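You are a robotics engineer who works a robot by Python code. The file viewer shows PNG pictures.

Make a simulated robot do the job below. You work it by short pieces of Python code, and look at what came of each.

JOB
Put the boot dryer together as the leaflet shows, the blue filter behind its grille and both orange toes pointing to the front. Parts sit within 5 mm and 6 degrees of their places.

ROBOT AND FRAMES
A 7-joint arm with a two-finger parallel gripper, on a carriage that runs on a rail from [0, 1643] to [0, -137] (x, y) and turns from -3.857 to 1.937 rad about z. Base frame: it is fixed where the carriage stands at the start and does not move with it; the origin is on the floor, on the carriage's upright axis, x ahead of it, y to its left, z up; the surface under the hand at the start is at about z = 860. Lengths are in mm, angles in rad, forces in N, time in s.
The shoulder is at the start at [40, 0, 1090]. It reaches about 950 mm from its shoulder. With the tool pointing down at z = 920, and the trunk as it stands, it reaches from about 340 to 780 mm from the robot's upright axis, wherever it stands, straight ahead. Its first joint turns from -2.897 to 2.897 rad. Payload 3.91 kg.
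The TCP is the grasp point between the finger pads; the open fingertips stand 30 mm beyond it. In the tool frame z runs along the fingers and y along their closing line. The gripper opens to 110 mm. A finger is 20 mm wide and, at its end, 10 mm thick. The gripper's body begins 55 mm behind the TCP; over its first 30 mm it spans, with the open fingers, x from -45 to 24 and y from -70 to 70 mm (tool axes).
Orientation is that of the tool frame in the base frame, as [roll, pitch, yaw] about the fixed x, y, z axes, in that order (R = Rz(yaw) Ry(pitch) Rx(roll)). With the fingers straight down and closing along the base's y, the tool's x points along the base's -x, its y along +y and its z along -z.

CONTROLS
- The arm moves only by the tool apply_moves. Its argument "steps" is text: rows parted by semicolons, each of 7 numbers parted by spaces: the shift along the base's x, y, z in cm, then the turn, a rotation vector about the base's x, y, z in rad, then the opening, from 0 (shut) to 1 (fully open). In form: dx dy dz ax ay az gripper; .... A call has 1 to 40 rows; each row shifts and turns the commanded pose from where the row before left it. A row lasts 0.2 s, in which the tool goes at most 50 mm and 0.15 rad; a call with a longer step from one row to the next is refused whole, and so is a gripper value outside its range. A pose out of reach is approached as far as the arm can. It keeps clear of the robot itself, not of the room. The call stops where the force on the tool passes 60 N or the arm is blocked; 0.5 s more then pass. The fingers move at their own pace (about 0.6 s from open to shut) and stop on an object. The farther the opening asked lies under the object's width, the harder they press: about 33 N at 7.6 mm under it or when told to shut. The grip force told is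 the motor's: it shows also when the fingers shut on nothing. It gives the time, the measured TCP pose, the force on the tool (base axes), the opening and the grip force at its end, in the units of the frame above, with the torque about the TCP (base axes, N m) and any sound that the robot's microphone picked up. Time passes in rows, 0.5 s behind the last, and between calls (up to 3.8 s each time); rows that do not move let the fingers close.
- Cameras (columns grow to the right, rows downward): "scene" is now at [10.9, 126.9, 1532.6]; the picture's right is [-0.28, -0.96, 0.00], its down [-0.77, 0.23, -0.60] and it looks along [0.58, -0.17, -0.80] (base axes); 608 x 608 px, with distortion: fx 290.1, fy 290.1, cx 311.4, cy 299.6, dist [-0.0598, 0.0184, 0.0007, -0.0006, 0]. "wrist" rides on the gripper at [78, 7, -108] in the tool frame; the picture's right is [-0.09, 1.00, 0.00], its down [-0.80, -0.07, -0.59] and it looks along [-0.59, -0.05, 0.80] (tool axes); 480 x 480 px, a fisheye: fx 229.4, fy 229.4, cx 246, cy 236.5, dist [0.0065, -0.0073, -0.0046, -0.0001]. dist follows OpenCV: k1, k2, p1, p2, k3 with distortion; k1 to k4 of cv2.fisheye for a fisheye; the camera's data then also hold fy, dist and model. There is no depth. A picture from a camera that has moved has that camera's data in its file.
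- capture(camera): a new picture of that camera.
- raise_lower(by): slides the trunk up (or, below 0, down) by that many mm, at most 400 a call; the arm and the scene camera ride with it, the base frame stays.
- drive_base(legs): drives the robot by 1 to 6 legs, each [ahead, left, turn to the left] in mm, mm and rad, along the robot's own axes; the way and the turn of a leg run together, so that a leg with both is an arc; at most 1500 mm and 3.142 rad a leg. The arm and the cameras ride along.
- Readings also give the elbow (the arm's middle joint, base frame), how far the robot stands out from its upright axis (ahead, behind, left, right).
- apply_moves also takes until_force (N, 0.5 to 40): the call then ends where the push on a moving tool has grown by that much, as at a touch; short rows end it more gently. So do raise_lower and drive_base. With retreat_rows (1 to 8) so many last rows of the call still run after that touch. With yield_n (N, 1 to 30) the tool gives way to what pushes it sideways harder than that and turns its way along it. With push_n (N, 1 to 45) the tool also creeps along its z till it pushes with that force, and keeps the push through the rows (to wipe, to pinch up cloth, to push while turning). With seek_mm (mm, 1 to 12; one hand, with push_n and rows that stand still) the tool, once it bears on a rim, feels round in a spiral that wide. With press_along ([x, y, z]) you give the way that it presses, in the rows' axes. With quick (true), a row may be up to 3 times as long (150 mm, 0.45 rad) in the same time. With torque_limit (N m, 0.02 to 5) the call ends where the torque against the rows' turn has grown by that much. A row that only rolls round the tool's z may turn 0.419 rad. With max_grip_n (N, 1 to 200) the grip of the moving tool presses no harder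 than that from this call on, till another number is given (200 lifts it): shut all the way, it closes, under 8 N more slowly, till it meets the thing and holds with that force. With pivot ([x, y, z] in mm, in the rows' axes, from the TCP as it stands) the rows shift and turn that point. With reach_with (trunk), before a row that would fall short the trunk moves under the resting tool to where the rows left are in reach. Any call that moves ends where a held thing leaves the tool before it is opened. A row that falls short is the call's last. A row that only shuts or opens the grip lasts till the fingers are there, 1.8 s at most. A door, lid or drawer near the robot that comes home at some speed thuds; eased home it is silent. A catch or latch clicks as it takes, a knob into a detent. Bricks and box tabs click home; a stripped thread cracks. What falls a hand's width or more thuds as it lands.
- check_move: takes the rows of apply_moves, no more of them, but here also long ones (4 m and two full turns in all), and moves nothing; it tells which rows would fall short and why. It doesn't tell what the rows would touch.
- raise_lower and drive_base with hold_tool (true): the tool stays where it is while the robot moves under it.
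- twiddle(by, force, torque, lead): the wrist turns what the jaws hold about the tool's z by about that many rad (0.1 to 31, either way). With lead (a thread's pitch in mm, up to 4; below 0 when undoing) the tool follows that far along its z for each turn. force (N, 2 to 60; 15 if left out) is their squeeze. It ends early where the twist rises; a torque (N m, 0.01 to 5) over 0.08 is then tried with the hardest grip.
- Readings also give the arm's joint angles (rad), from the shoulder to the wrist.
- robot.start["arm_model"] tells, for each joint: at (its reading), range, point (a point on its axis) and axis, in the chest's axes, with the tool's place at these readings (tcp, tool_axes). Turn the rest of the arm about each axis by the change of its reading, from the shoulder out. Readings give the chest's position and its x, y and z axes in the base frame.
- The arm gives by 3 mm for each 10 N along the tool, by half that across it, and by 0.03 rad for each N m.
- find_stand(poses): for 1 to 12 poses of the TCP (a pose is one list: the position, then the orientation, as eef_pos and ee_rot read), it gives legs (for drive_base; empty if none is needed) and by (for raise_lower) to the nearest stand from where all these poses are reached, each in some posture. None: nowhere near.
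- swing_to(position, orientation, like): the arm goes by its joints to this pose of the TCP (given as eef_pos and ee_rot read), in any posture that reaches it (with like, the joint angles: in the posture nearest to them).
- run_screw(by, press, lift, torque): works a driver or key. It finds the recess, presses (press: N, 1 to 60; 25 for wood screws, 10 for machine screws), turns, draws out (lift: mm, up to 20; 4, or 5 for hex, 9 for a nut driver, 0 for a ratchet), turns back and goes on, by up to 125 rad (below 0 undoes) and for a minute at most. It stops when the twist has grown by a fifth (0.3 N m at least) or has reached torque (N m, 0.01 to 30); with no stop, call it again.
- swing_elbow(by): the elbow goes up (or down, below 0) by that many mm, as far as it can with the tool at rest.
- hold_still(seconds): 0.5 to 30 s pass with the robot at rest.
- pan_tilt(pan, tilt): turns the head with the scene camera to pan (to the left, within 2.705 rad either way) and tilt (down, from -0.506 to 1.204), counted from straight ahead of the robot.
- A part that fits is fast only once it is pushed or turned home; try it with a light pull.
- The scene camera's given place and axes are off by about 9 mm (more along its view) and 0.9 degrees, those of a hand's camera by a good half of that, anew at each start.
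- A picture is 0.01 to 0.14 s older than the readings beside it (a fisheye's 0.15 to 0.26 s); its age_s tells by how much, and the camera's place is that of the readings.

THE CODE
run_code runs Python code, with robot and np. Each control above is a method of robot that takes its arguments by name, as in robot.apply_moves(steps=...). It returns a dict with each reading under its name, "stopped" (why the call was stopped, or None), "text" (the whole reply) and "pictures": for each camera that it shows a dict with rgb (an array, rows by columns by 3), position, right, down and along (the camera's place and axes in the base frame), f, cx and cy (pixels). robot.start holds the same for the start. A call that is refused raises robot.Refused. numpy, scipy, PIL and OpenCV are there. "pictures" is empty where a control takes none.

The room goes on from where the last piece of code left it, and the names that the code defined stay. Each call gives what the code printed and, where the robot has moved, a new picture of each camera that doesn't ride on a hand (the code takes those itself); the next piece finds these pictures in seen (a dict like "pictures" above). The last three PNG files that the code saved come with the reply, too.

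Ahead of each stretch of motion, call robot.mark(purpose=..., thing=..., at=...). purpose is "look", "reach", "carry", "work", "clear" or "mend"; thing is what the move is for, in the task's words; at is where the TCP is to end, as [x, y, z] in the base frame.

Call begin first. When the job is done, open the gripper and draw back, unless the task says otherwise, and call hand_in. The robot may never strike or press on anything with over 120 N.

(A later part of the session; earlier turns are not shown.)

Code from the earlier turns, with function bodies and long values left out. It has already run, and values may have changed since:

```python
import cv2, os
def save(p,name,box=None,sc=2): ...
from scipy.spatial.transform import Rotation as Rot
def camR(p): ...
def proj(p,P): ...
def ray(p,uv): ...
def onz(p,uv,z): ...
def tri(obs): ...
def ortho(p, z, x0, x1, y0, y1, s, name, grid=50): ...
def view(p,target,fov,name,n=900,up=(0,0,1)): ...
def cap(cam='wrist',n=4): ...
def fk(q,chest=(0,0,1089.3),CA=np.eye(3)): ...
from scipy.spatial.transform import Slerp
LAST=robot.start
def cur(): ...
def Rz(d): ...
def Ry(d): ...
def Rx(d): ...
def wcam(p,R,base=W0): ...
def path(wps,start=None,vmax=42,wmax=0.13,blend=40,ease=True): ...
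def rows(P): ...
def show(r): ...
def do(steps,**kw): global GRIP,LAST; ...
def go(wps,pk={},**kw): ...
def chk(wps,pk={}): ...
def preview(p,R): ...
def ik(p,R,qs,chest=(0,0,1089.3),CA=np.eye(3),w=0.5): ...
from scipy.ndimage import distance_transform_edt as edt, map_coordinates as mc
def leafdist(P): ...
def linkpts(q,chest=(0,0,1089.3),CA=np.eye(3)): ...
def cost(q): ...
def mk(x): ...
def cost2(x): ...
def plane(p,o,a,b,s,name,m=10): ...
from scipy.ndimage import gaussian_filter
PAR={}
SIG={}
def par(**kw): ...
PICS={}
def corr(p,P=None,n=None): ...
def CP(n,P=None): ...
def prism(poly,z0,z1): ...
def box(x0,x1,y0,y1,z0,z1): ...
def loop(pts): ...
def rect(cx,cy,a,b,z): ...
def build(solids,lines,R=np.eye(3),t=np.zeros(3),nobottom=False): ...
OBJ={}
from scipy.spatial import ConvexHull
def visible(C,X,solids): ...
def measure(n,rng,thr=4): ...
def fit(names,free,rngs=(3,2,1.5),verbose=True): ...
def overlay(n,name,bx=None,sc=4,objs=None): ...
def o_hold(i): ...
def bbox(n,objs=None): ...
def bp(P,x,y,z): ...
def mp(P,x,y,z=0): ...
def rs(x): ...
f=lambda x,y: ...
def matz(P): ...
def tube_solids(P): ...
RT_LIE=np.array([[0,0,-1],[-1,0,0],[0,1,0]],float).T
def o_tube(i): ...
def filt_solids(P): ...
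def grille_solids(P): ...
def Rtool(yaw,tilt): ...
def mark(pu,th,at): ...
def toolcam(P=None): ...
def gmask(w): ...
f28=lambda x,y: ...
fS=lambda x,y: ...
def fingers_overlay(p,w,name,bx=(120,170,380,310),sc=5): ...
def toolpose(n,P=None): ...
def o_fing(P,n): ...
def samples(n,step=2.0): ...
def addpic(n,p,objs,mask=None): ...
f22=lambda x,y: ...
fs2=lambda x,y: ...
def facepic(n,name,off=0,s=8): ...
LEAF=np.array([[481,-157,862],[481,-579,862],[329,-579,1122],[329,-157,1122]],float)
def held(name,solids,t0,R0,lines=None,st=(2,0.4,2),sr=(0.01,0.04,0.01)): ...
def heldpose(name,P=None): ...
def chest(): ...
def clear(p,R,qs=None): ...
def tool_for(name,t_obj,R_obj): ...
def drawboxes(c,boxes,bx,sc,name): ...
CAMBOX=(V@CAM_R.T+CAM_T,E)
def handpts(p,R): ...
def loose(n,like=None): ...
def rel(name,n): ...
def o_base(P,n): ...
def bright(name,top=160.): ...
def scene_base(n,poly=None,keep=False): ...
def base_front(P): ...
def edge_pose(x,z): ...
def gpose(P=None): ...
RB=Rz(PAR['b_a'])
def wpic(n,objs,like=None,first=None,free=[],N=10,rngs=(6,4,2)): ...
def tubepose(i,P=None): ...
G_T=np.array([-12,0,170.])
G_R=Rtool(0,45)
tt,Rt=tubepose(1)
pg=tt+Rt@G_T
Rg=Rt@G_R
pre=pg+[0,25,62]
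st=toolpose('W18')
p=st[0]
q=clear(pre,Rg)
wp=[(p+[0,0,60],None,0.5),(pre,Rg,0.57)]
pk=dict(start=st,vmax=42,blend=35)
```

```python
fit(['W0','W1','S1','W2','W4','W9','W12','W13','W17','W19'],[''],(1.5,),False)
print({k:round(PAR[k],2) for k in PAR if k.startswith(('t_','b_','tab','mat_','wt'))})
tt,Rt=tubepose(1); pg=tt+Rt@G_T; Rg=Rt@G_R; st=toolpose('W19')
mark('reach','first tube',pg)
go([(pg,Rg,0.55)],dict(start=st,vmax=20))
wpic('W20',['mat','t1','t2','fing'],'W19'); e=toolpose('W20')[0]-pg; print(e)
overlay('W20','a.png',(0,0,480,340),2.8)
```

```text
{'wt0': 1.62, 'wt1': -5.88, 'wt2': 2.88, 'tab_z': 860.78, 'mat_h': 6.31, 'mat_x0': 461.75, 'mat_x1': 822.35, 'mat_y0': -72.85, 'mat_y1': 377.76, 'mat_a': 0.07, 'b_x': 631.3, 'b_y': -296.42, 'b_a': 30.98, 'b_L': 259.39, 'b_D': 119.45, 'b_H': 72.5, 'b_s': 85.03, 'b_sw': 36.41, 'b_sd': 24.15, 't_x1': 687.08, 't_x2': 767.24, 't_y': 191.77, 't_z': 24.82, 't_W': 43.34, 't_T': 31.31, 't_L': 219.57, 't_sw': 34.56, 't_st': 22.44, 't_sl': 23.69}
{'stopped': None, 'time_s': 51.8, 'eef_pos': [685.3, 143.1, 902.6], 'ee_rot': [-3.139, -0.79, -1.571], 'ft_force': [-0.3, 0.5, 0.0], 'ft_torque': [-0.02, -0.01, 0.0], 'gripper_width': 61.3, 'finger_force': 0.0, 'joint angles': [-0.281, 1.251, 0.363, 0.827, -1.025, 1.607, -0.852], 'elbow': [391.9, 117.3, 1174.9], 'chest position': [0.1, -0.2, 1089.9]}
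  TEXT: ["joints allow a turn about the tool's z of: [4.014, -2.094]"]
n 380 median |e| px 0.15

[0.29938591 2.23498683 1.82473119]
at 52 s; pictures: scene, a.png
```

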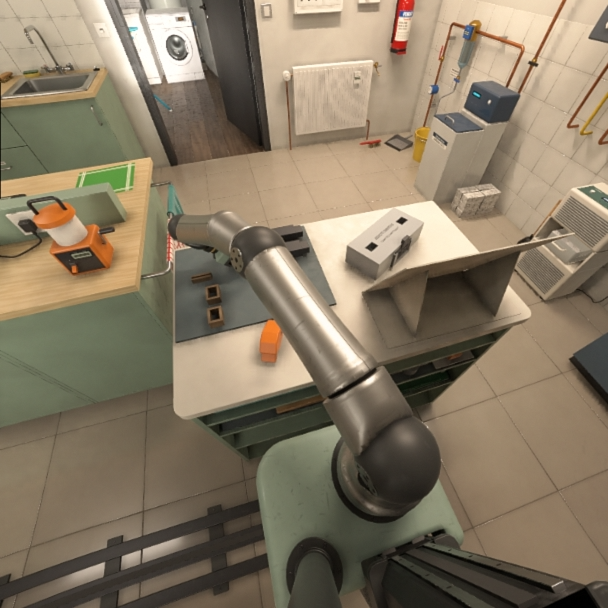

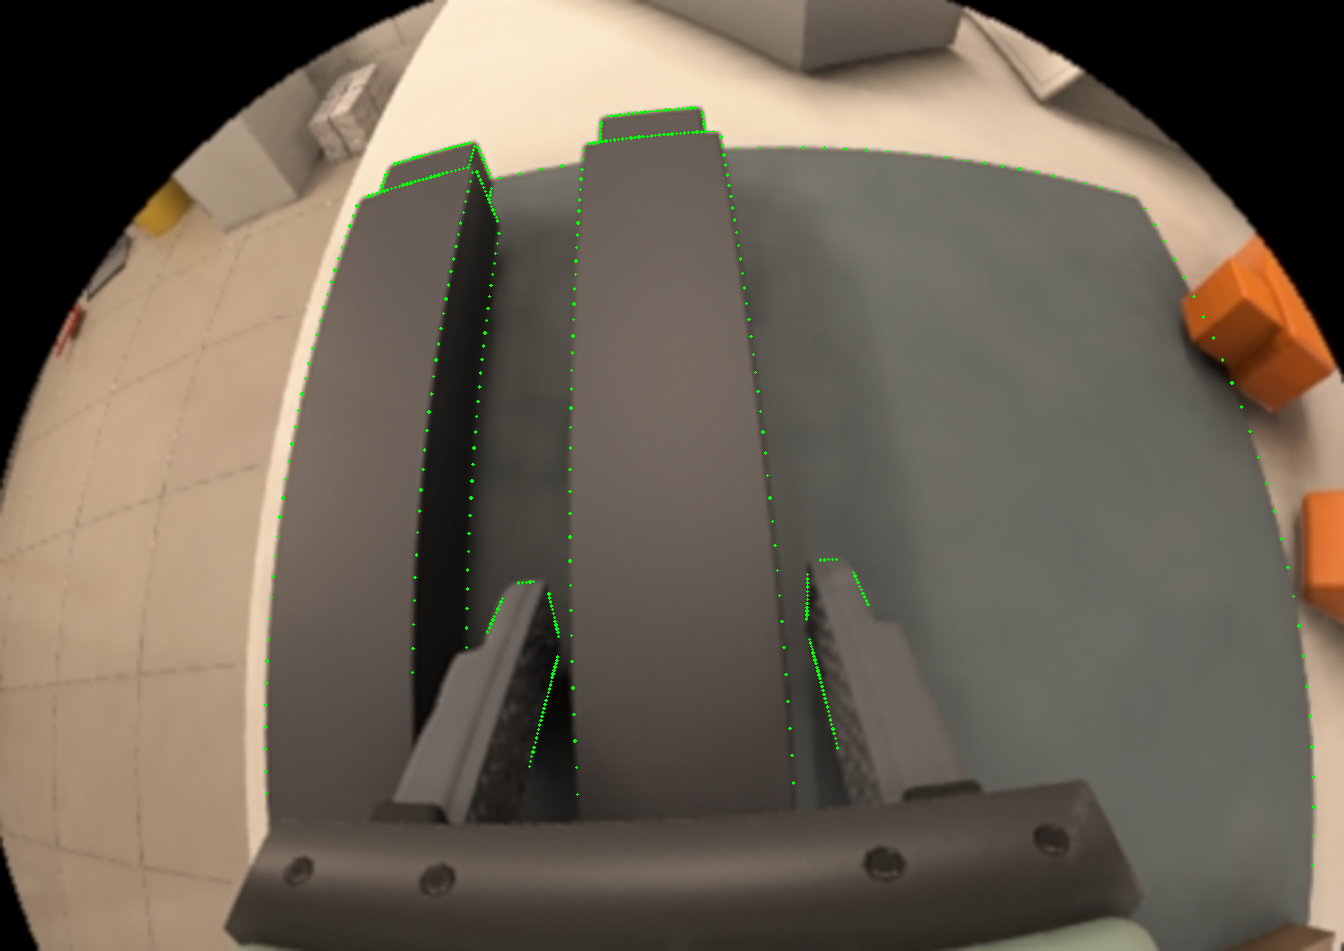

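```python
def sweep(name,wp,pk,obst):
    a,B=heldpose(name); sol=HSOL[name](PAR)
    pts=np.concatenate([np.linspace(V[i],V[j],12) for V,E in sol for i,j in E])@B.T+a
    Hs={o:[ConvexHull(V).equations for V in OBJ[o](PAR,None)[1]] for o in obst}
    q=np.array(LAST['joint angles']); out=[]
    for p,R,g in path(wp,**pk):
        R=R.as_matrix(); X=pts@R.T+p; q,e=ik(p,R,q,*chest(),w=2)
        out.append([X[:,2].min()]+[min((X@H[:,:3].T+H[:,3]).max(1).min() for H in Hs[o]) for o in obst]+[leafdist(np.r_[X,handpts(p,R)]).min(),leafdist(linkpts(q,*chest())).min(),e])
    print(['zmin']+obst+['leaf','linkleaf','ikerr']); print(np.array(out).round().astype(int).T)
    return np.array(out)
HSOL=dict(ht=tube_solids)
st=toolpose('W20'); t0=st[1].T@(tt-st[0]); t0[1]=0; print(t0,Rot.from_matrix(st[1].T@Rt@G_R).as_rotvec())
held('ht',tube_solids,t0,G_R.T,st=(3,2,3),sr=(0.01,0.02,0.01))
RB=Rz(PAR['b_a']); p,R=tool_for('ht',bp(PAR,0,-PAR['b_s'],PAR['b_H']+24+14),RB); print(p)
mid=Slerp([0,1],Rot.from_matrix([st[1],R]))(0.72).as_matrix()
wp=[(st[0]+[-3,0,55],None,0),(np.array([630,-40,1165]),mid,0),(p+[0,0,35],R,0),(p,R,0)]; pk=dict(start=st,vmax=36,wmax=0.12,blend=70)
np.set_printoptions(linewidth=200,suppress=True)
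o=sweep('ht',wp,pk,['base','t2']); r=chk(wp,pk)
```

```text
[111.60216687   0.         131.89252743] [-0.00254106 -0.00301306  0.00075363]
[ 662.77252484 -376.70555637 1143.45869883]
['zmin', 'base', 't2', 'leaf', 'linkleaf', 'ikerr']
[[876 893 924 933 934 935 935 936 939 943 948 955 963 969 973 974 973 974 974 975 977 979 981 965 948]
 [100 100  95  79  61  49  41  35  30  29  28  30  35  38  40  41  40  40  41  42  43  45  48  32  14]
 [ 36  37  39  43  53  61  68  77  83  92  96 103 104 105 107 107 117 130 153 180 210 240 274 292 292]
 [218 220 222 211 196 184 174 166 160 155 153 153 155 156 158 162 167 173 179 186 193 196 195 185 176]
 [239 239 239 233 228 226 227 230 235 243 251 260 268 272 273 270 265 259 252 244 234 222 203 187 182]
 [  0   0   0   0   0   0   0   0   0   0   0   0   0   0   0   0   0   0   0   0   0   0   0   0   0]]
24 rows
every row is in reach
at 52 s; pictures: scene
```

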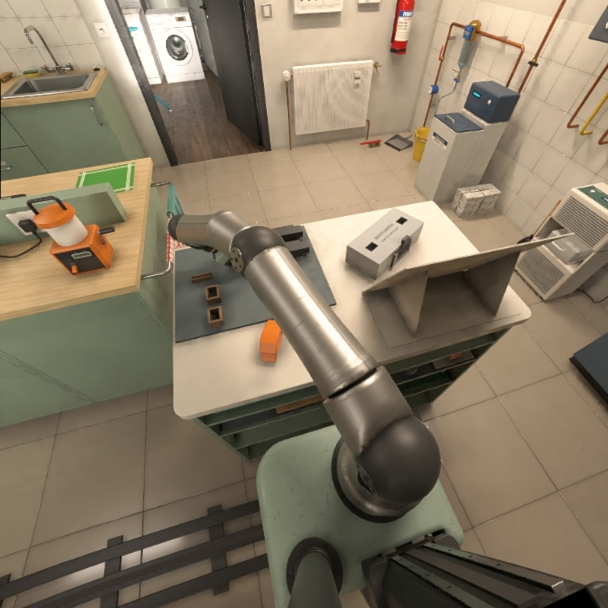

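```python
wp[1]=(np.array([630,-30,1172]),mid,0)
r=do('0 0 0 0 0 0 0')
if 39<r['gripper_width']<46:
    mark('carry','first tube',p-[0,0,38])
    go(wp,pk)
    wpic('W21',['base','front','ht'],'W17',first=['base','front'],free=['ht_']); fit(['W21'],['ht_'],(5,3,1.5)); print(rel('ht','W21'))
    overlay('W21','a.png',(100,0,460,300),3.8); overlay('W21','b.png',(190,10,280,80),14)
    S21=cap('scene',6); save(S21,'c.png',(335,130,480,285),7)
```

```text
{'stopped': None, 'time_s': 52.8, 'eef_pos': [685.3, 143.2, 902.7], 'ee_rot': [-3.139, -0.79, -1.57], 'ft_force': [0.1, -0.5, 0.7], 'ft_torque': [-0.04, 0.02, 0.0], 'gripper_width': 43.4, 'finger_force': 33.0, 'joint angles': [-0.283, 1.251, 0.363, 0.827, -1.025, 1.607, -0.853], 'elbow': [391.9, 117.3, 1174.9], 'chest position': [0.1, -0.2, 1089.9]}
  TEXT: ['mean force: [-0.02, -0.1, -0.02]', "joints allow a turn about the tool's z of: [4.014, -2.094]"]
{'stopped': None, 'time_s': 58.2, 'eef_pos': [661.5, -378.4, 1141.9], 'ee_rot': [-3.135, 0.783, -2.598], 'ft_force': [-0.2, -0.2, -1.9], 'ft_torque': [-0.01, 0.0, -0.03], 'gripper_width': 43.4, 'finger_force': 32.6, 'joint angles': [1.073, 0.972, 0.852, 0.892, 0.037, 1.114, -1.182], 'elbow': [221.5, -274.2, 1281.3], 'chest position': [0.1, -0.3, 1090.3]}
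  TEXT: ["joints allow a turn about the tool's z of: [4.538, -2.094]"]
n 244 median |e| px 0.12
ht_t0=1.025(0.49), ht_r0=-0.002827(0.0067), ht_t1=0.5424(0.19), ht_r1=-0.003792(0.0083), ht_t2=-1.709(1.4), ht_r2=0.001286(0.0069)
n 242 median |e| px 0.12
ht_t0=1.015(0.48), ht_r0=-0.002352(0.0067), ht_t1=0.5098(0.19), ht_r1=-0.003229(0.0085), ht_t2=-1.754(1.4), ht_r2=0.0009441(0.0069)
(array([ -3.84, -87.83, 117.12]), array([-0.19, -0.06, -0.01]))
at 58 s; pictures: scene, a.png, b.png, c.png
```

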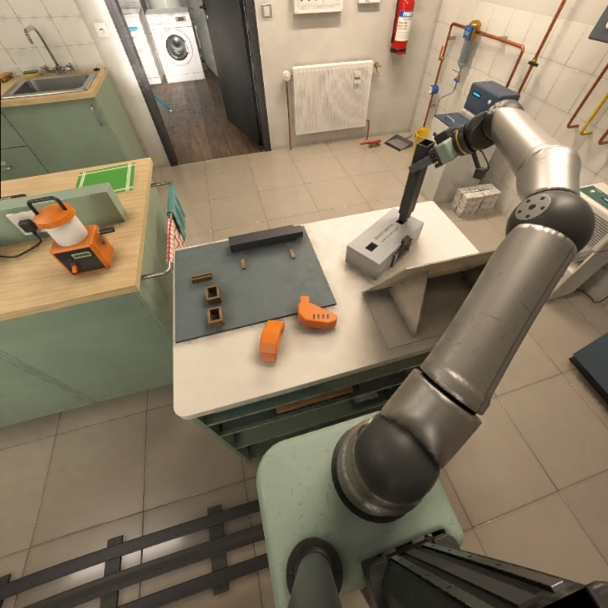

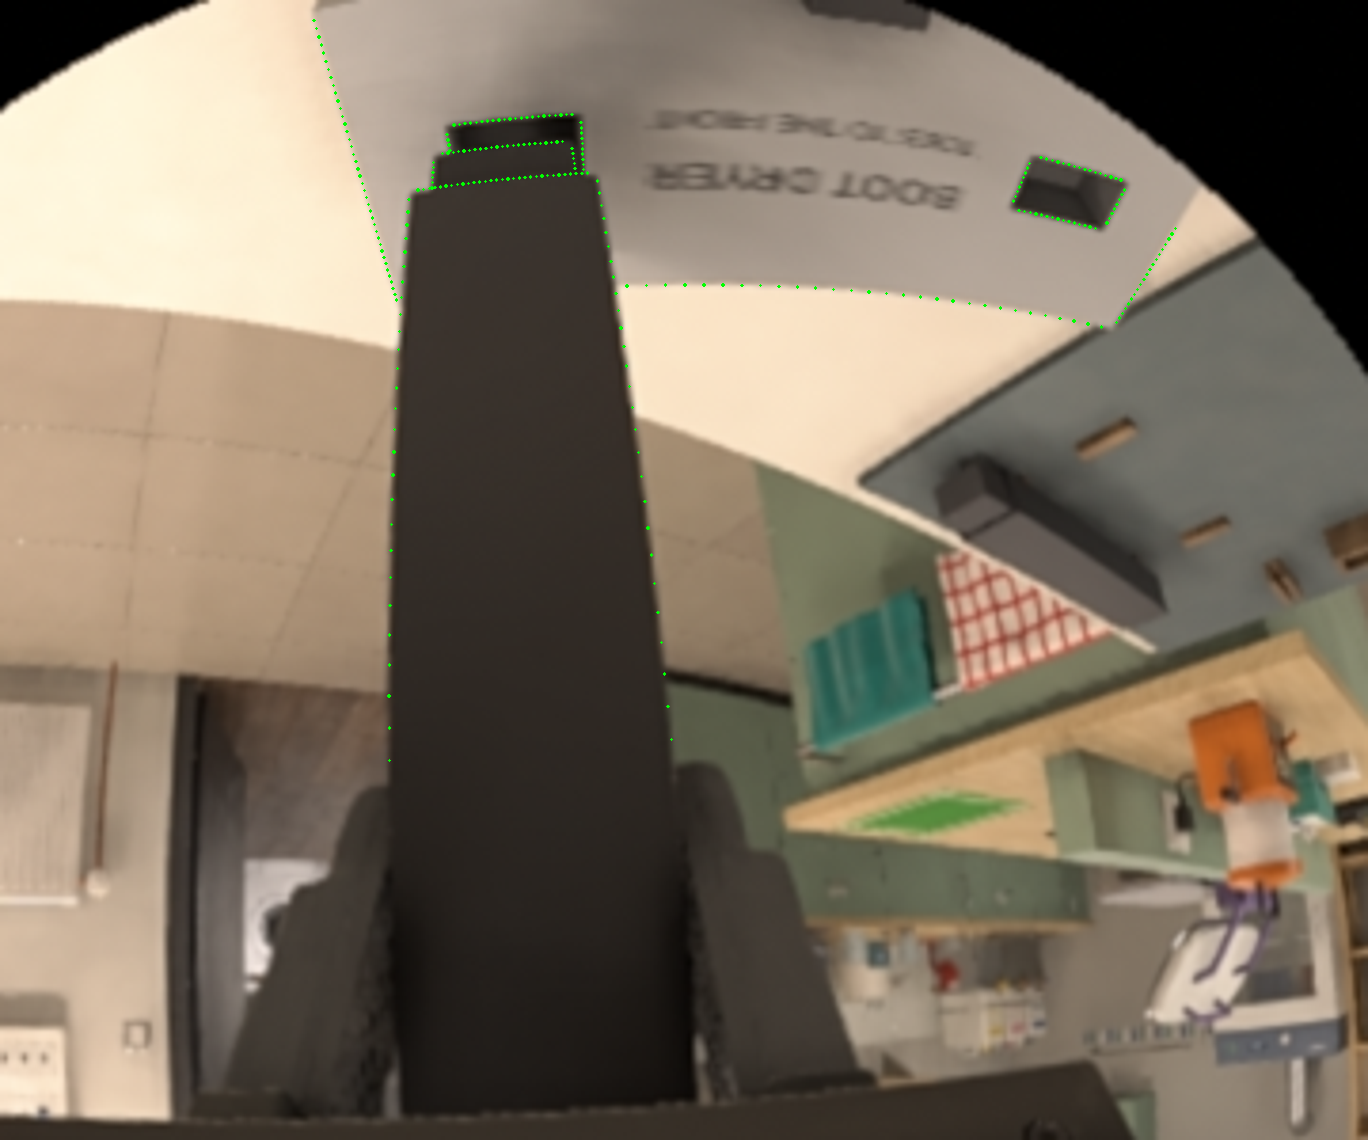

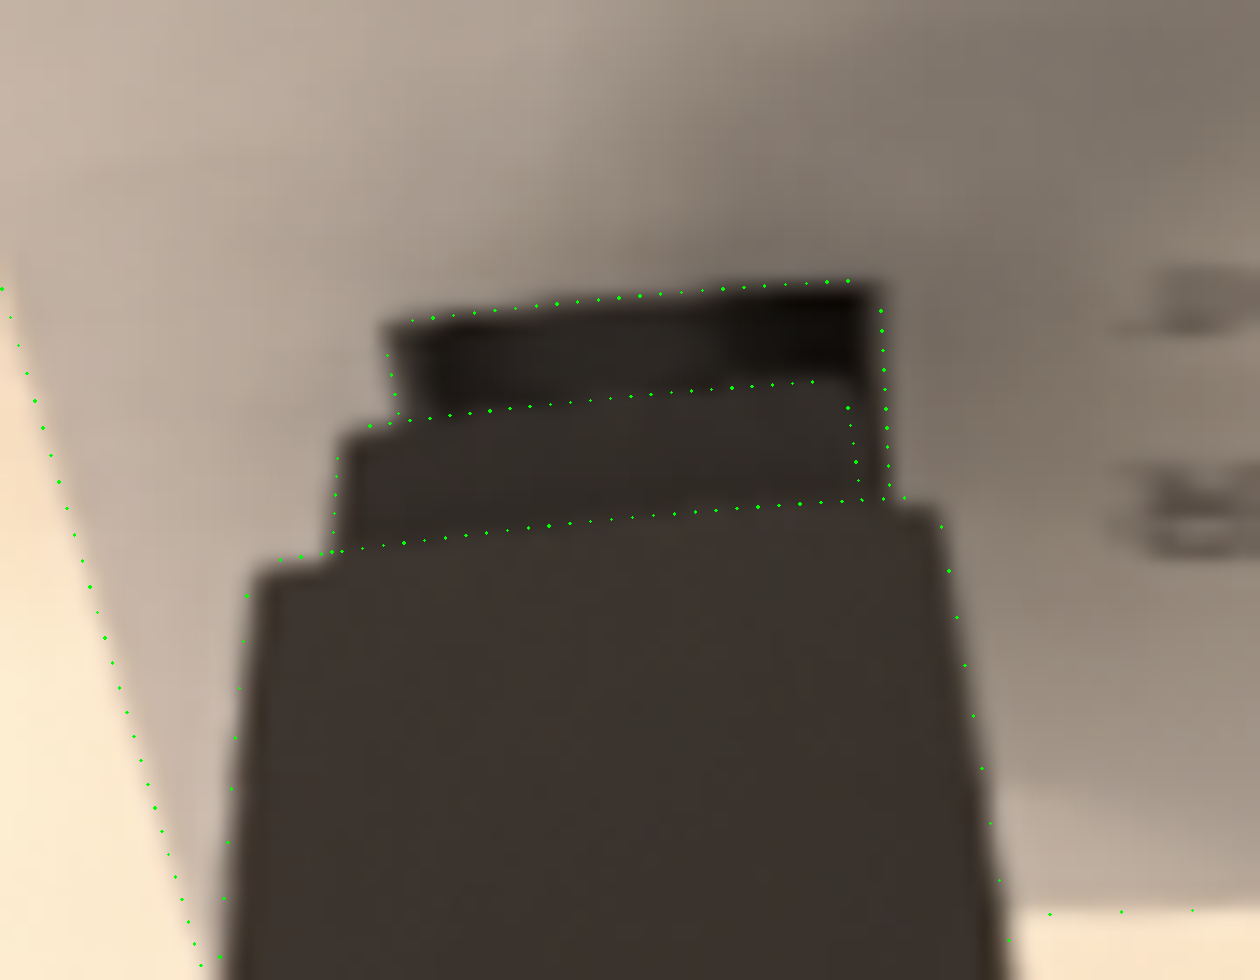

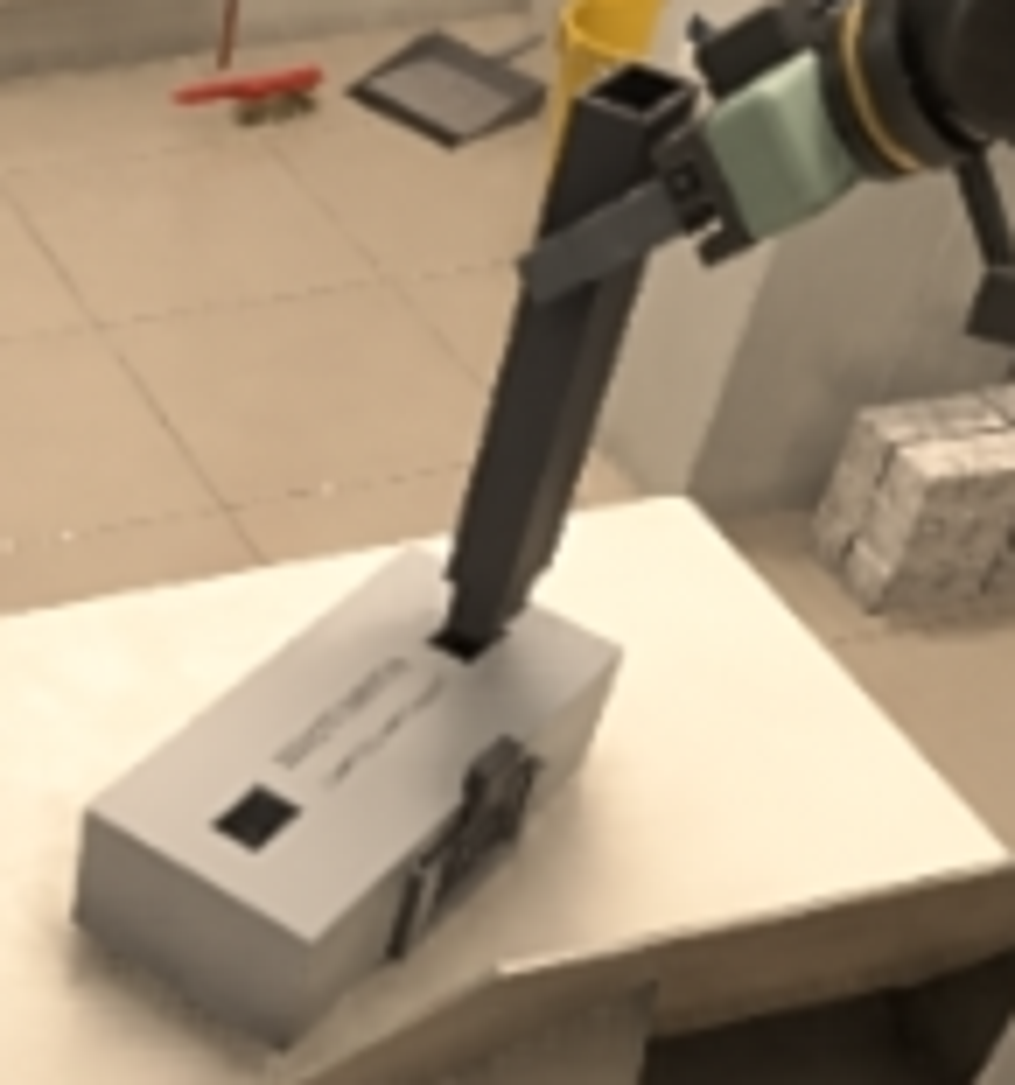

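```python
msb=np.ones((608,608),np.uint8); cv2.fillPoly(msb,[np.array([[608,200],[608,608],[310,608],[360,288],[402,266],[470,250]])],0)
def spic(n,hand,objs,like='S6',S=None,m=msb):
    S=S or cap('scene',6); addpic(n,S,objs,m); PICS[n]['hand']=hand
    for i in range(3): SIG[f'{n}_t{i}']=1.5; SIG[f'{n}_r{i}']=0.002
def o_hand(P,n):
    h=PICS[n].get('hand',n); t,R=toolpose(h,P); w=PICS[h]['gw']/2
    S=[box(-12,12,s*(w+0.5),s*(w+20),-55,32) for s in (1,-1)]+[box(-45,30,-72,72,-125,-53),box(-45,45,-45,45,-250,-120),CAMBOX]
    return np.zeros((1,2,3)),[V@R.T+t for V,E in S]
OBJ['hand']=o_hand
spic('S21','W21',['base'],S=S21); fit(['S21'],['S21_'],(3,2),False); PICS['S21']['objs']=['base','ht','hand']
for i in (0,2): SIG[f'ht_t{i}']=1.0
fit(['W21','S21'],['W21_','S21_','ht_'],(2,1.5)); print(rel('ht','W21'),RB.T@(toolpose('W21')[0]-PICS['W21']['tool'][0]))
overlay('S21','a.png',(340,135,460,285),7)
```

```text
n 496 median |e| px 0.13
ht_t0=1.661(0.33), ht_r0=-0.003394(0.006), ht_t1=0.4909(0.16), ht_r1=-0.008186(0.0041), ht_t2=-0.6865(0.62), ht_r2=-0.0007065(0.0063)
(array([ -3.75, -87.86, 115.89]), array([-0.2 , -0.38,  0.06])) [ 0.14784703 -1.56275672  7.6658329 ]
at 58 s; pictures: a.png
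```

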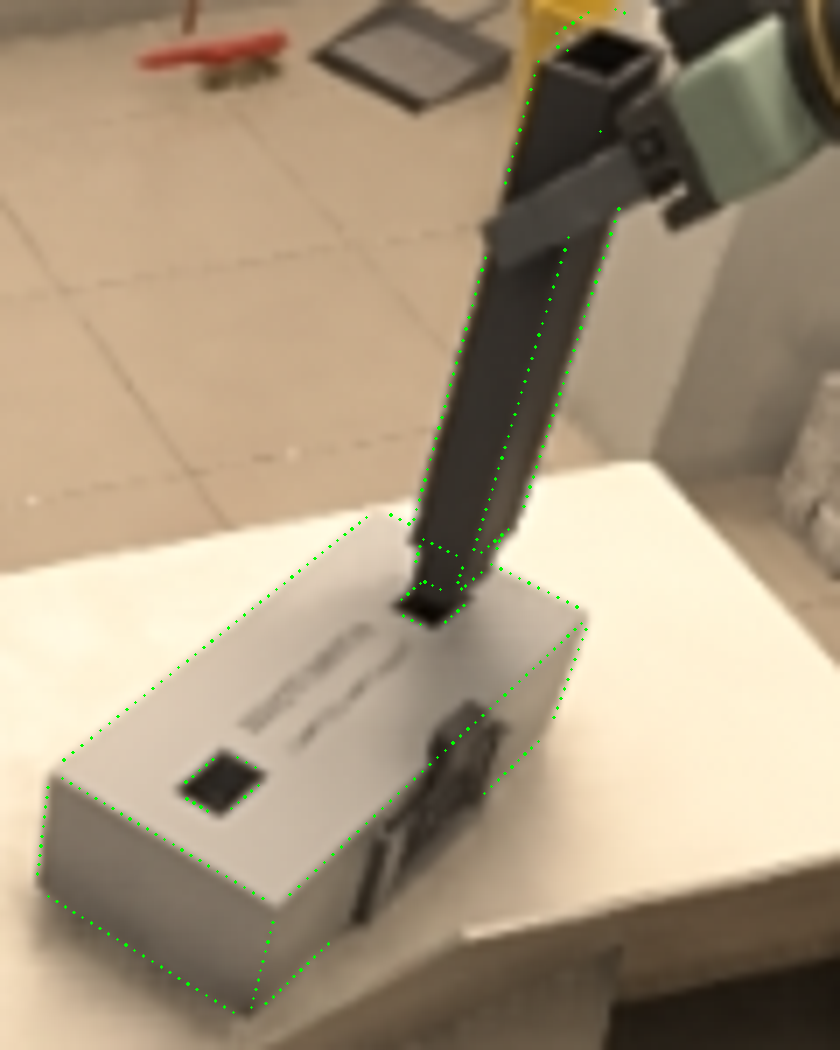

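```python
par(wf=(0,0.004),wcx=(0,1),wcy=(0,1),wk=(0,0.004),sf=(0,0.004))
_corr=corr
def corr(p,P=None,n=None):
    P=P or PAR; q=_corr(p,P,n)
    if p['model']=='fisheye':
        q['f']=p['f']*(1+P['wf']); q['fy']=p['fy']*(1+P['wf']); q['cx']=p['cx']+P['wcx']; q['cy']=p['cy']+P['wcy']; q['dist']=p['dist']+[P['wk'],0,0,0]
    else: q['f']=p['f']*(1+P['sf']); q['fy']=p['fy']*(1+P['sf'])
    return q
GAM=2.2
def measure(n,rng,thr=4):
    pc=PICS[n]; M=[]
    if pc.get('gam')!=GAM: pc['lin']=gaussian_filter((pc['p']['rgb']/255.)**GAM,(0.5,0.5,0)); pc['gam']=GAM
    for o,ei,ss,u,nn in samples(n):
        if len(ei)==0: continue
        k=np.arange(-rng-1.5,rng+1.51,0.125); Q=u[:,None]+nn[:,None]*k[None,:,None]; kk=k[4:-4]
        G=[]
        for im in (pc['img'],pc['lin']):
            I=np.stack([mc(im[...,ch],[Q[...,1],Q[...,0]],order=3,mode='nearest') for ch in range(3)],-1)
            G.append(np.linalg.norm(I[:,8:]-I[:,:-8],axis=-1))
        g,gl=G
        pk=np.zeros_like(g,bool); pk[:,1:-1]=(g[:,1:-1]>=g[:,2:])&(g[:,1:-1]>g[:,:-2])
        sc=np.where(pk&(g>thr)&(abs(kk)<=rng),np.sqrt(g)*np.exp(-(kk/rng)**2),0); j=sc.argmax(1); ok=sc.max(1)>0
        gg=g[np.arange(len(j)),j]; w=np.minimum(gg/25,1)
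        j2=np.where(abs(kk[None]-kk[j][:,None])<=0.8,gl,0).argmax(1)
        cnt=np.bincount(ei[ok],minlength=ei.max()+1); w=w/np.sqrt(np.maximum(cnt[ei]/4,1))
        M.append((o,ei[ok],ss[ok],(u+nn*kk[j2][:,None])[ok],nn[ok],w[ok]))
    return M
def setpose(n,t):   # seed a picture's correction so that its tool lies at t
    d=camR(PICS[n]['p']).T@(t-toolpose(n)[0])
    for i in range(3): PAR[f'{n}_t{i}']+=d[i]
setpose('W21',toolpose('W21')[0]+RB@[2.5,0,-4])
ALL=['W0','W1','S1','W2','W4','W6','W9','W12','W13','W14','W17','W19','W20','W21','S21']
import time; t_=time.time()
fit(ALL,[''],(2,1.5)); print(time.time()-t_)
for n in ALL:
    if n[0]=='W': print(n,(toolpose(n)[0]-PICS[n]['tool'][0]).round(1))
print(rel('ht','W21')); overlay('S21','a.png',(340,135,460,285),7)
```

```text
n 8011 median |e| px 0.14
wt0=1.687(0.14), wr0=-0.001961(0.0017), wt1=-6.005(0.22), wr1=0.009287(0.0017), wt2=3.113(0.47), wr2=-0.003647(0.00071), st0=-0.4554(1.7), sr0=-0.001846(0.0021), st1=-1.66(1.8), sr1=-0.008348(0.0018), st2=-6.176(3.1), sr2=0.0004245(0.0014), tab_z=860(0.81), mat_h=6.77(0.82), mat_x0=461.3(0.68), mat_x1=822(0.78), mat_y0=-72.77(0.96), mat_y1=378(1), mat_a=0.01829(0.056), b_x=630.7(0.64), b_y=-296.4(0.65), b_a=30.96(0.065), b_L=259.2(0.54), b_D=119.4(0.28), b_H=72.6(0.29), b_s=84.94(0.18), b_sw=37.25(0.14), b_sd=25.36(0.14), h_x1=501.5(0.6), h_x2=581.6(0.58), h_y=263(0.68), h_H=26.17(0.28), h_a=49.64(0.16), h_b=37.51(0.12), h_ia=37.48(0.14), h_ib=25.61(0.11), t_x1=686.5(0.6), t_x2=766.8(0.68), t_y=192.1(0.91), t_z=24.4(0.31), t_W=43.2(0.12), t_T=32.25(0.23), t_L=219.9(0.5), t_sw=35.09(0.17), t_st=23.22(0.3), t_sl=23.89(0.3), f_x=741.6(0.78), f_y=248.2(0.73), f_a=47.89(0.74), f_W=69.64(0.25), f_D=43.13(0.35), f_H=27.22(0.22), f_tw=13.58(0.14), f_tl=14.8(0.18), g_x=661.7(0.63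), g_y=293.2(0.7), g_z=0.05082(0.19), g_W=90.23(0.23), g_H=55.03(0.34), g_T=3.926(0.089), g_tw=29.98(0.11), g_tt=11.83(0.065), g_th=84.8(0.33), g_tb=70.08(0.38), f2_x=735.5(0.69), f2_y=289(0.74), f2_a=51.95(0.36), g_lean=1.819(0.11), g_a=-0.02739(0.13), fi_y=0.2632(0.078), fi_z=0.1999(0.28), fi_x=0.7516(0.16), fi_o=-0.2752(0.14), f3_x=734.5(0.7), f3_y=310.2(0.76), f3_a=52.55(0.59), hf_t0=1.033(0.43), hf_r0=-0.000222(0.0081), hf_t1=0.1099(0.14), hf_r1=0.00457(0.0067), hf_t2=0.3088(0.65), hf_r2=0.0003234(0.007), bs_w=67.82(0.68), bs_z0=17.3(0.62), bs_z1=47.42(0.33), br_d=8.873(0.16), br_i=39.43(0.12), br_o=51.89(0.16), br_h=57.31(0.32), br_g=5.433(0.15), br_m=45.95(0.15), hg_t0=-0.5379(0.31), hg_r0=0.0001896(0.0043), hg_t1=-0.2035(0.17), hg_r1=-0.004643(0.0049), hg_t2=-0.4676(0.51), hg_r2=-0.002611(0.0036), ht_t0=4.23(0.58), ht_r0=-0.002613(0.0063), ht_t1=0.8094(0.22), ht_r1=-0.009072(0.0047), ht_t2=0.9622(0.7), ht_r2=0.002735(0.0065), wf=-0.0004076(0.0017), wcx=0.4223(0.39), wcy=-0.7173(0.38), wk=-0.0004947(0.001), sf=0.001457(0.0032)
74.51942205429077
W0 [ 1.2 -0.2  0.3]
W1 [ 2.1  2.5 -2.5]
W2 [ 1.  -0.3  0.3]
W4 [-0.9 -2.2 -0.9]
W6 [2.3 0.2 0.7]
W9 [-1.  -2.4 -0.3]
W12 [ 0.6 -0.1 -0.3]
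W13 [-0.2  0.8  0.7]
W14 [2.2 0.4 0.1]
W17 [-0.5 -0.5 -1. ]
W19 [ 1.  -0.3  0.2]
W20 [1.5 1.5 2.8]
W21 [ 0.6 -1.2  6.2]
(array([ -4.25, -87.52, 112.17]), array([-0.08, -0.4 , -0.06]))
at 58 s; pictures: a.png
```

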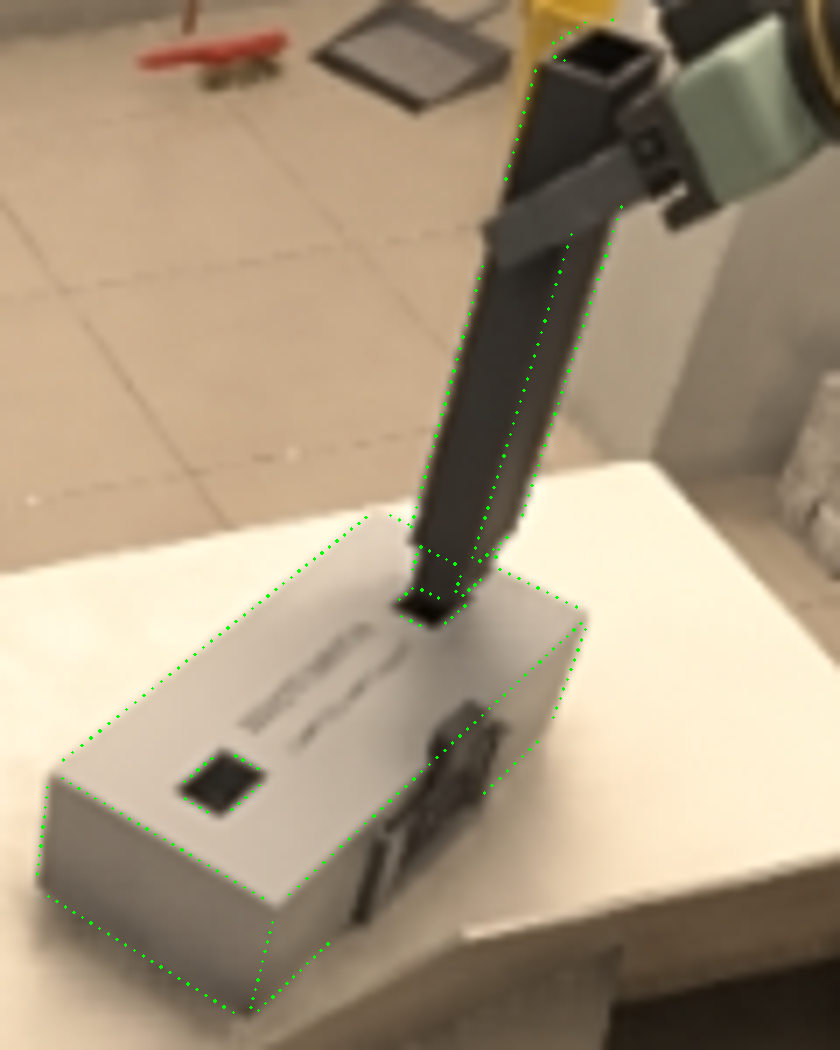

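```python
GAM=1.5
RB=Rz(PAR['b_a']); st=toolpose('W21')
p,R=tool_for('ht',bp(PAR,0,-PAR['b_s'],112.2-12),RB); print(RB.T@(p-st[0]))
mark('carry','first tube',p-[0,0,28])
go([(p,R,0)],dict(start=st,vmax=5),until_force=4)
wpic('W22',['base','ht'],'W21',first=['base'])
spic('S22','W22',['base']); fit(['S22'],['S22_'],(3,2),False); PICS['S22']['objs']=['base','ht','hand']
print(rel('ht','W22'))
fit(['W22','S22'],['W22_','S22_','ht_'],(2,1.5)); print(rel('ht','W22'),RB.T@(toolpose('W22')[0]-PICS['W22']['tool'][0]))
overlay('W22','a.png',(190,10,280,80),14); bright('a.png',200.); overlay('S22','b.png',(385,200,425,235),25)
```

```text
[  5.47199838   2.31286163 -11.89515281]
{'stopped': None, 'time_s': 59.3, 'eef_pos': [665.4, -373.8, 1129.4], 'ee_rot': [-3.141, 0.773, -2.605], 'ft_force': [-0.3, -0.5, -0.3], 'ft_torque': [-0.03, 0.03, 0.0], 'gripper_width': 43.4, 'finger_force': 32.8, 'joint angles': [1.068, 0.979, 0.846, 0.916, 0.033, 1.089, -1.182], 'elbow': [226.5, -277.3, 1279.6], 'chest position': [0.1, -0.3, 1090.3]}
  TEXT: ["joints allow a turn about the tool's z of: [4.538, -2.094]"]
n 214 median |e| px 0.13

(array([ -0.28, -84.29,  93.15]), array([ 0.21,  0.07, -0.12]))
n 470 median |e| px 0.13
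ht_t0=2.017(0.48), ht_r0=-0.001466(0.0062), ht_t1=0.5871(0.17), ht_r1=-0.0148(0.0041), ht_t2=-0.1065(0.54), ht_r2=0.0008806(0.0065)
(array([  0.56, -84.54,  95.39]), array([ 0.1 , -0.27, -0.09])) [-0.44778606 -0.93144256 -0.33289825]
at 59 s; pictures: scene, a.png, b.png
```

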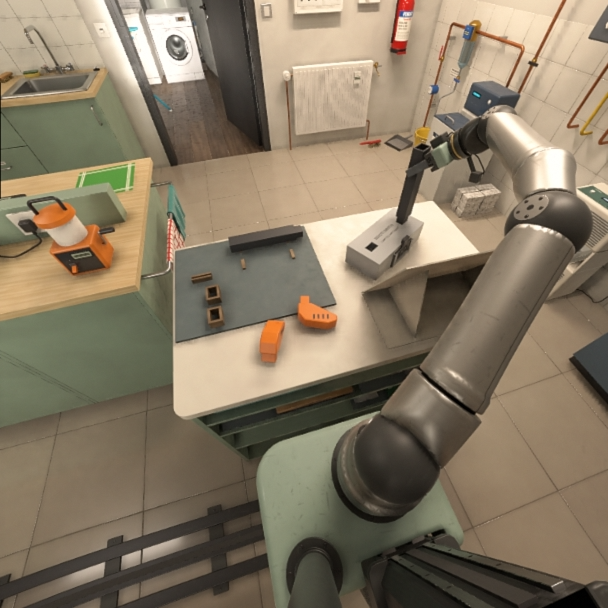

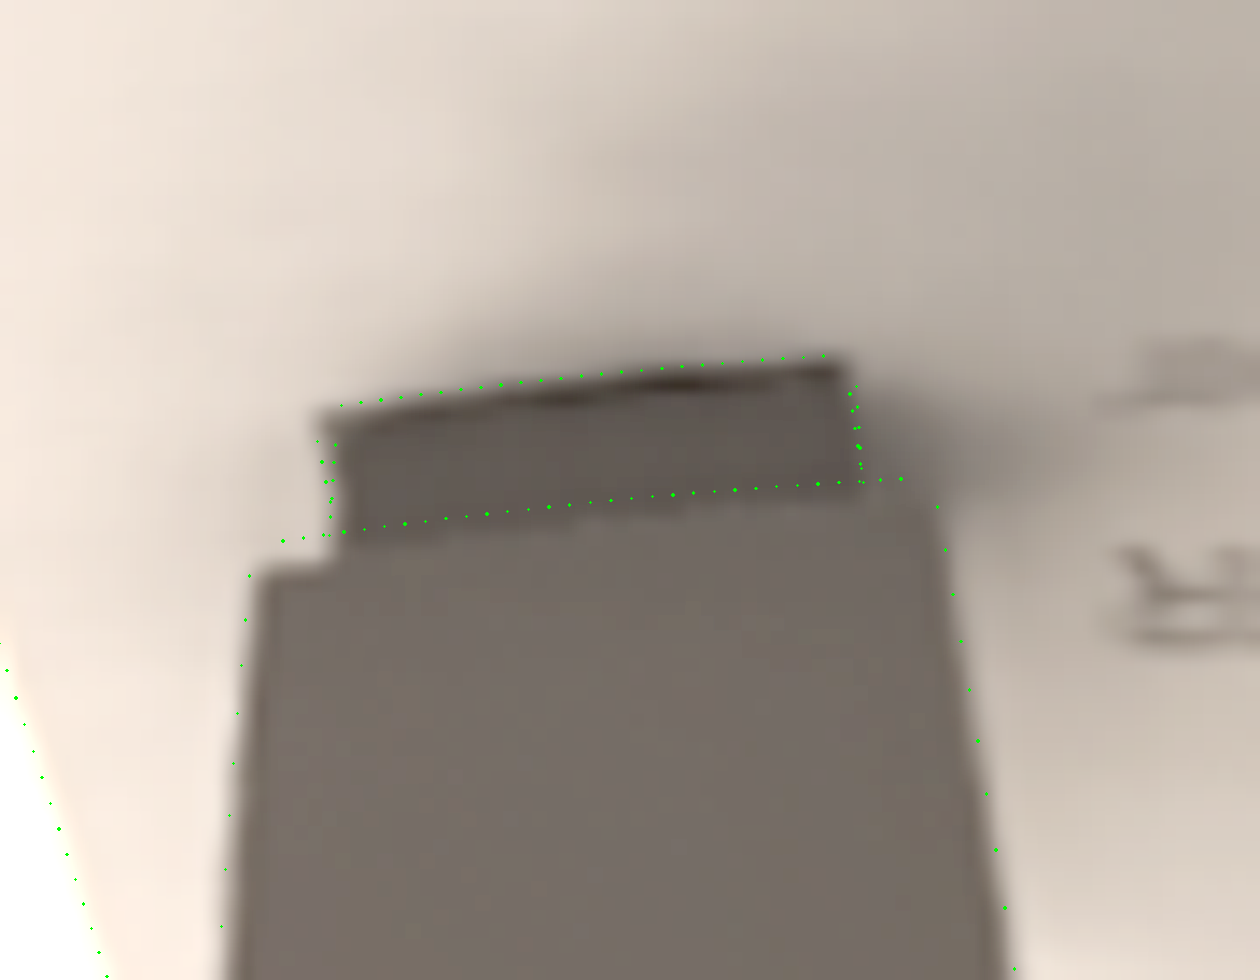

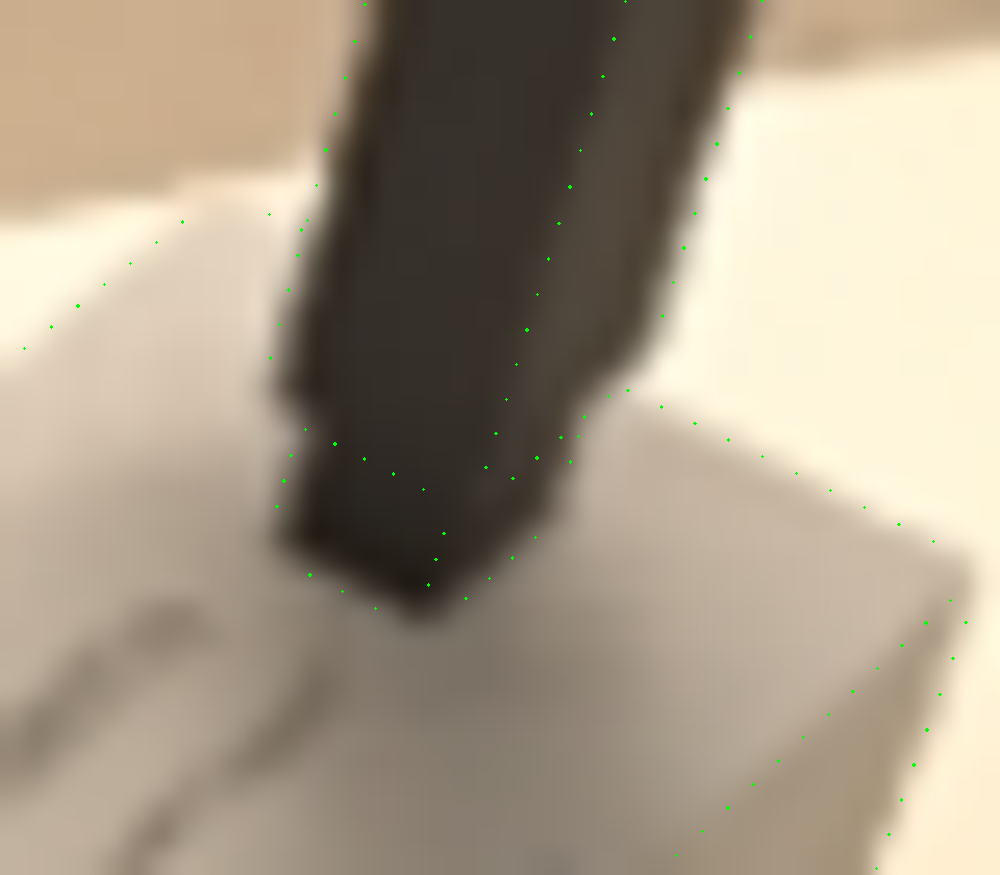

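```python
st=toolpose('W22'); p=st[0]
mark('carry','first tube',p-[0,0,26])
go([(p+RB@[-0.4,-0.2,-2],),(p+RB@[-0.4,-0.2,-32],)],dict(start=st,vmax=4,blend=0.01),until_force=7)
wpic('W23',['base','ht'],'W22',first=['base']); print(rel('ht','W23'))
overlay('W23','a.png',(190,10,280,80),14); bright('a.png',200.)
S23=cap('scene',6); save(S23,'b.png',(385,200,425,235),25)
```

```text
{'stopped': "stopped in row 9: the force on the tool changed by as much as was asked; the commanded pose now lies on the row's line, as far along as the tool got", 'time_s': 61.7, 'eef_pos': [664.8, -373.7, 1105.4], 'ee_rot': [-3.141, 0.773, -2.603], 'ft_force': [0.1, -0.7, 0.6], 'ft_torque': [-0.02, -0.02, -0.02], 'gripper_width': 43.4, 'finger_force': 33.1, 'joint angles': [1.08, 0.997, 0.843, 0.956, 0.035, 1.044, -1.206], 'elbow': [222.6, -280.6, 1274.0], 'chest position': [0.1, -0.2, 1090.2]}
  TEXT: ["joints allow a turn about the tool's z of: [4.538, -2.094]", "stopped in row 9: the force on the tool changed by as much as was asked; the commanded pose now lies on the row's line, as far along as the tool got"]
n 203 median |e| px 0.13

(array([  0.41, -85.29,  70.88]), array([ 0.03, -0.32, -0.13]))
at 62 s; pictures: scene, a.png, b.png
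```

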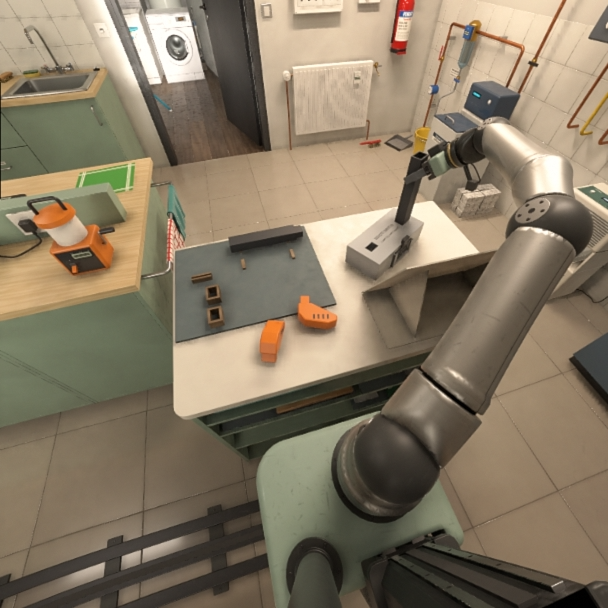

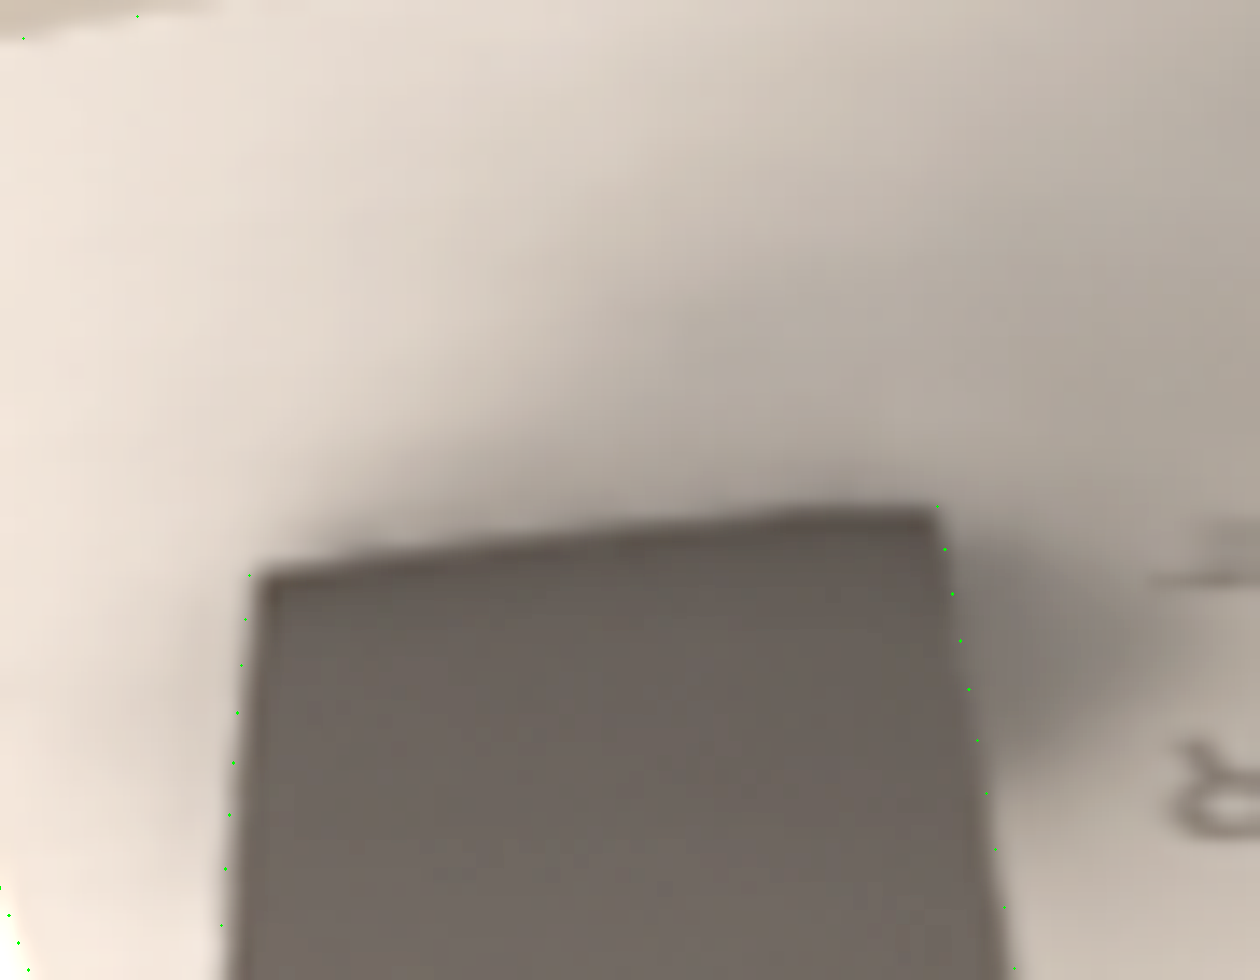

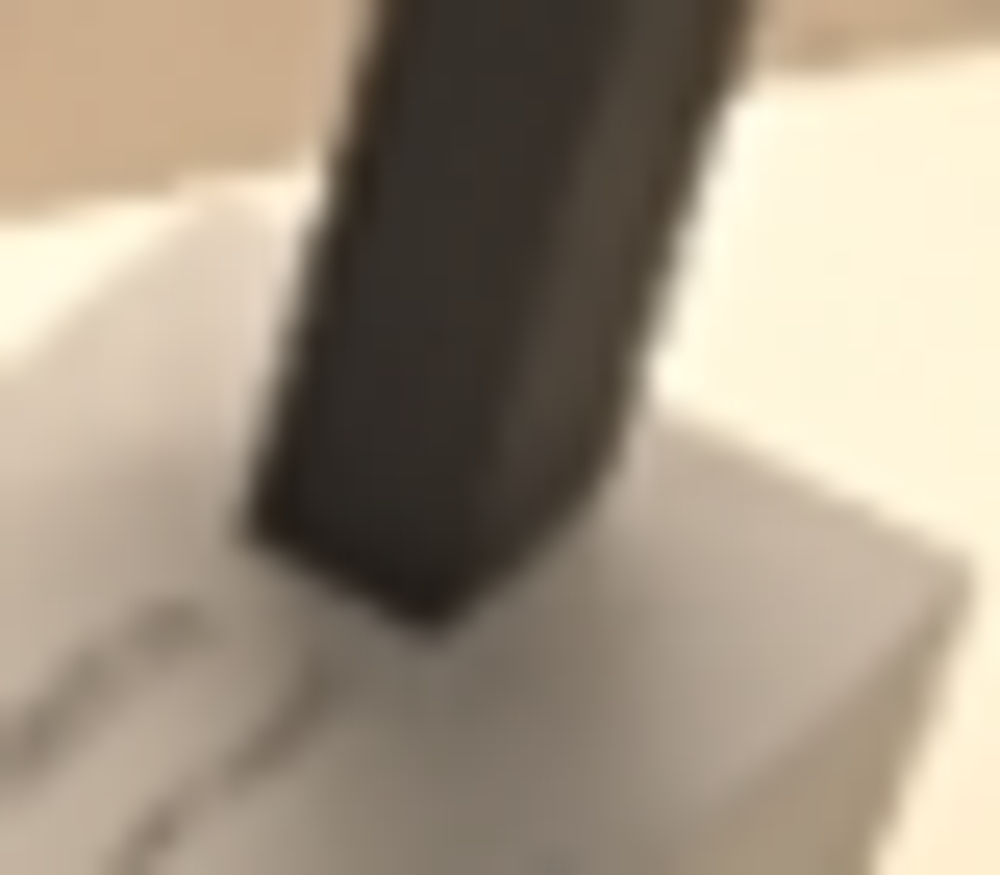

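```python
mark('work','first tube',toolpose('W23')[0])
r=do(['0 0 -0.25 0 0 0 0']*6,until_force=22)
wpic('W24',['base','ht'],'W23',first=['base']); print(rel('ht','W24'))
save(PICS['W24']['p'],'a.png',(190,10,280,80),14); bright('a.png',200.)
```

```text
{'stopped': "stopped in row 6: the force on the tool changed by as much as was asked; the commanded pose now lies on the row's line, as far along as the tool got", 'time_s': 63.5, 'eef_pos': [663.7, -374.1, 1105.4], 'ee_rot': [3.141, 0.78, -2.606], 'ft_force': [-0.6, -1.3, 2.9], 'ft_torque': [-0.04, -0.09, 0.01], 'gripper_width': 43.4, 'finger_force': 32.3, 'joint angles': [1.084, 0.995, 0.843, 0.963, 0.04, 1.038, -1.208], 'elbow': [220.2, -276.4, 1274.3], 'chest position': [-0.0, -0.2, 1090.1]}
  TEXT: ["joints allow a turn about the tool's z of: [4.538, -2.094]", "stopped in row 6: the force on the tool changed by as much as was asked; the commanded pose now lies on the row's line, as far along as the tool got"]
n 202 median |e| px 0.13

(array([  0.33, -85.26,  70.78]), array([ 0.04, -0.49, -0.23]))
at 63 s; pictures: scene, a.png
```

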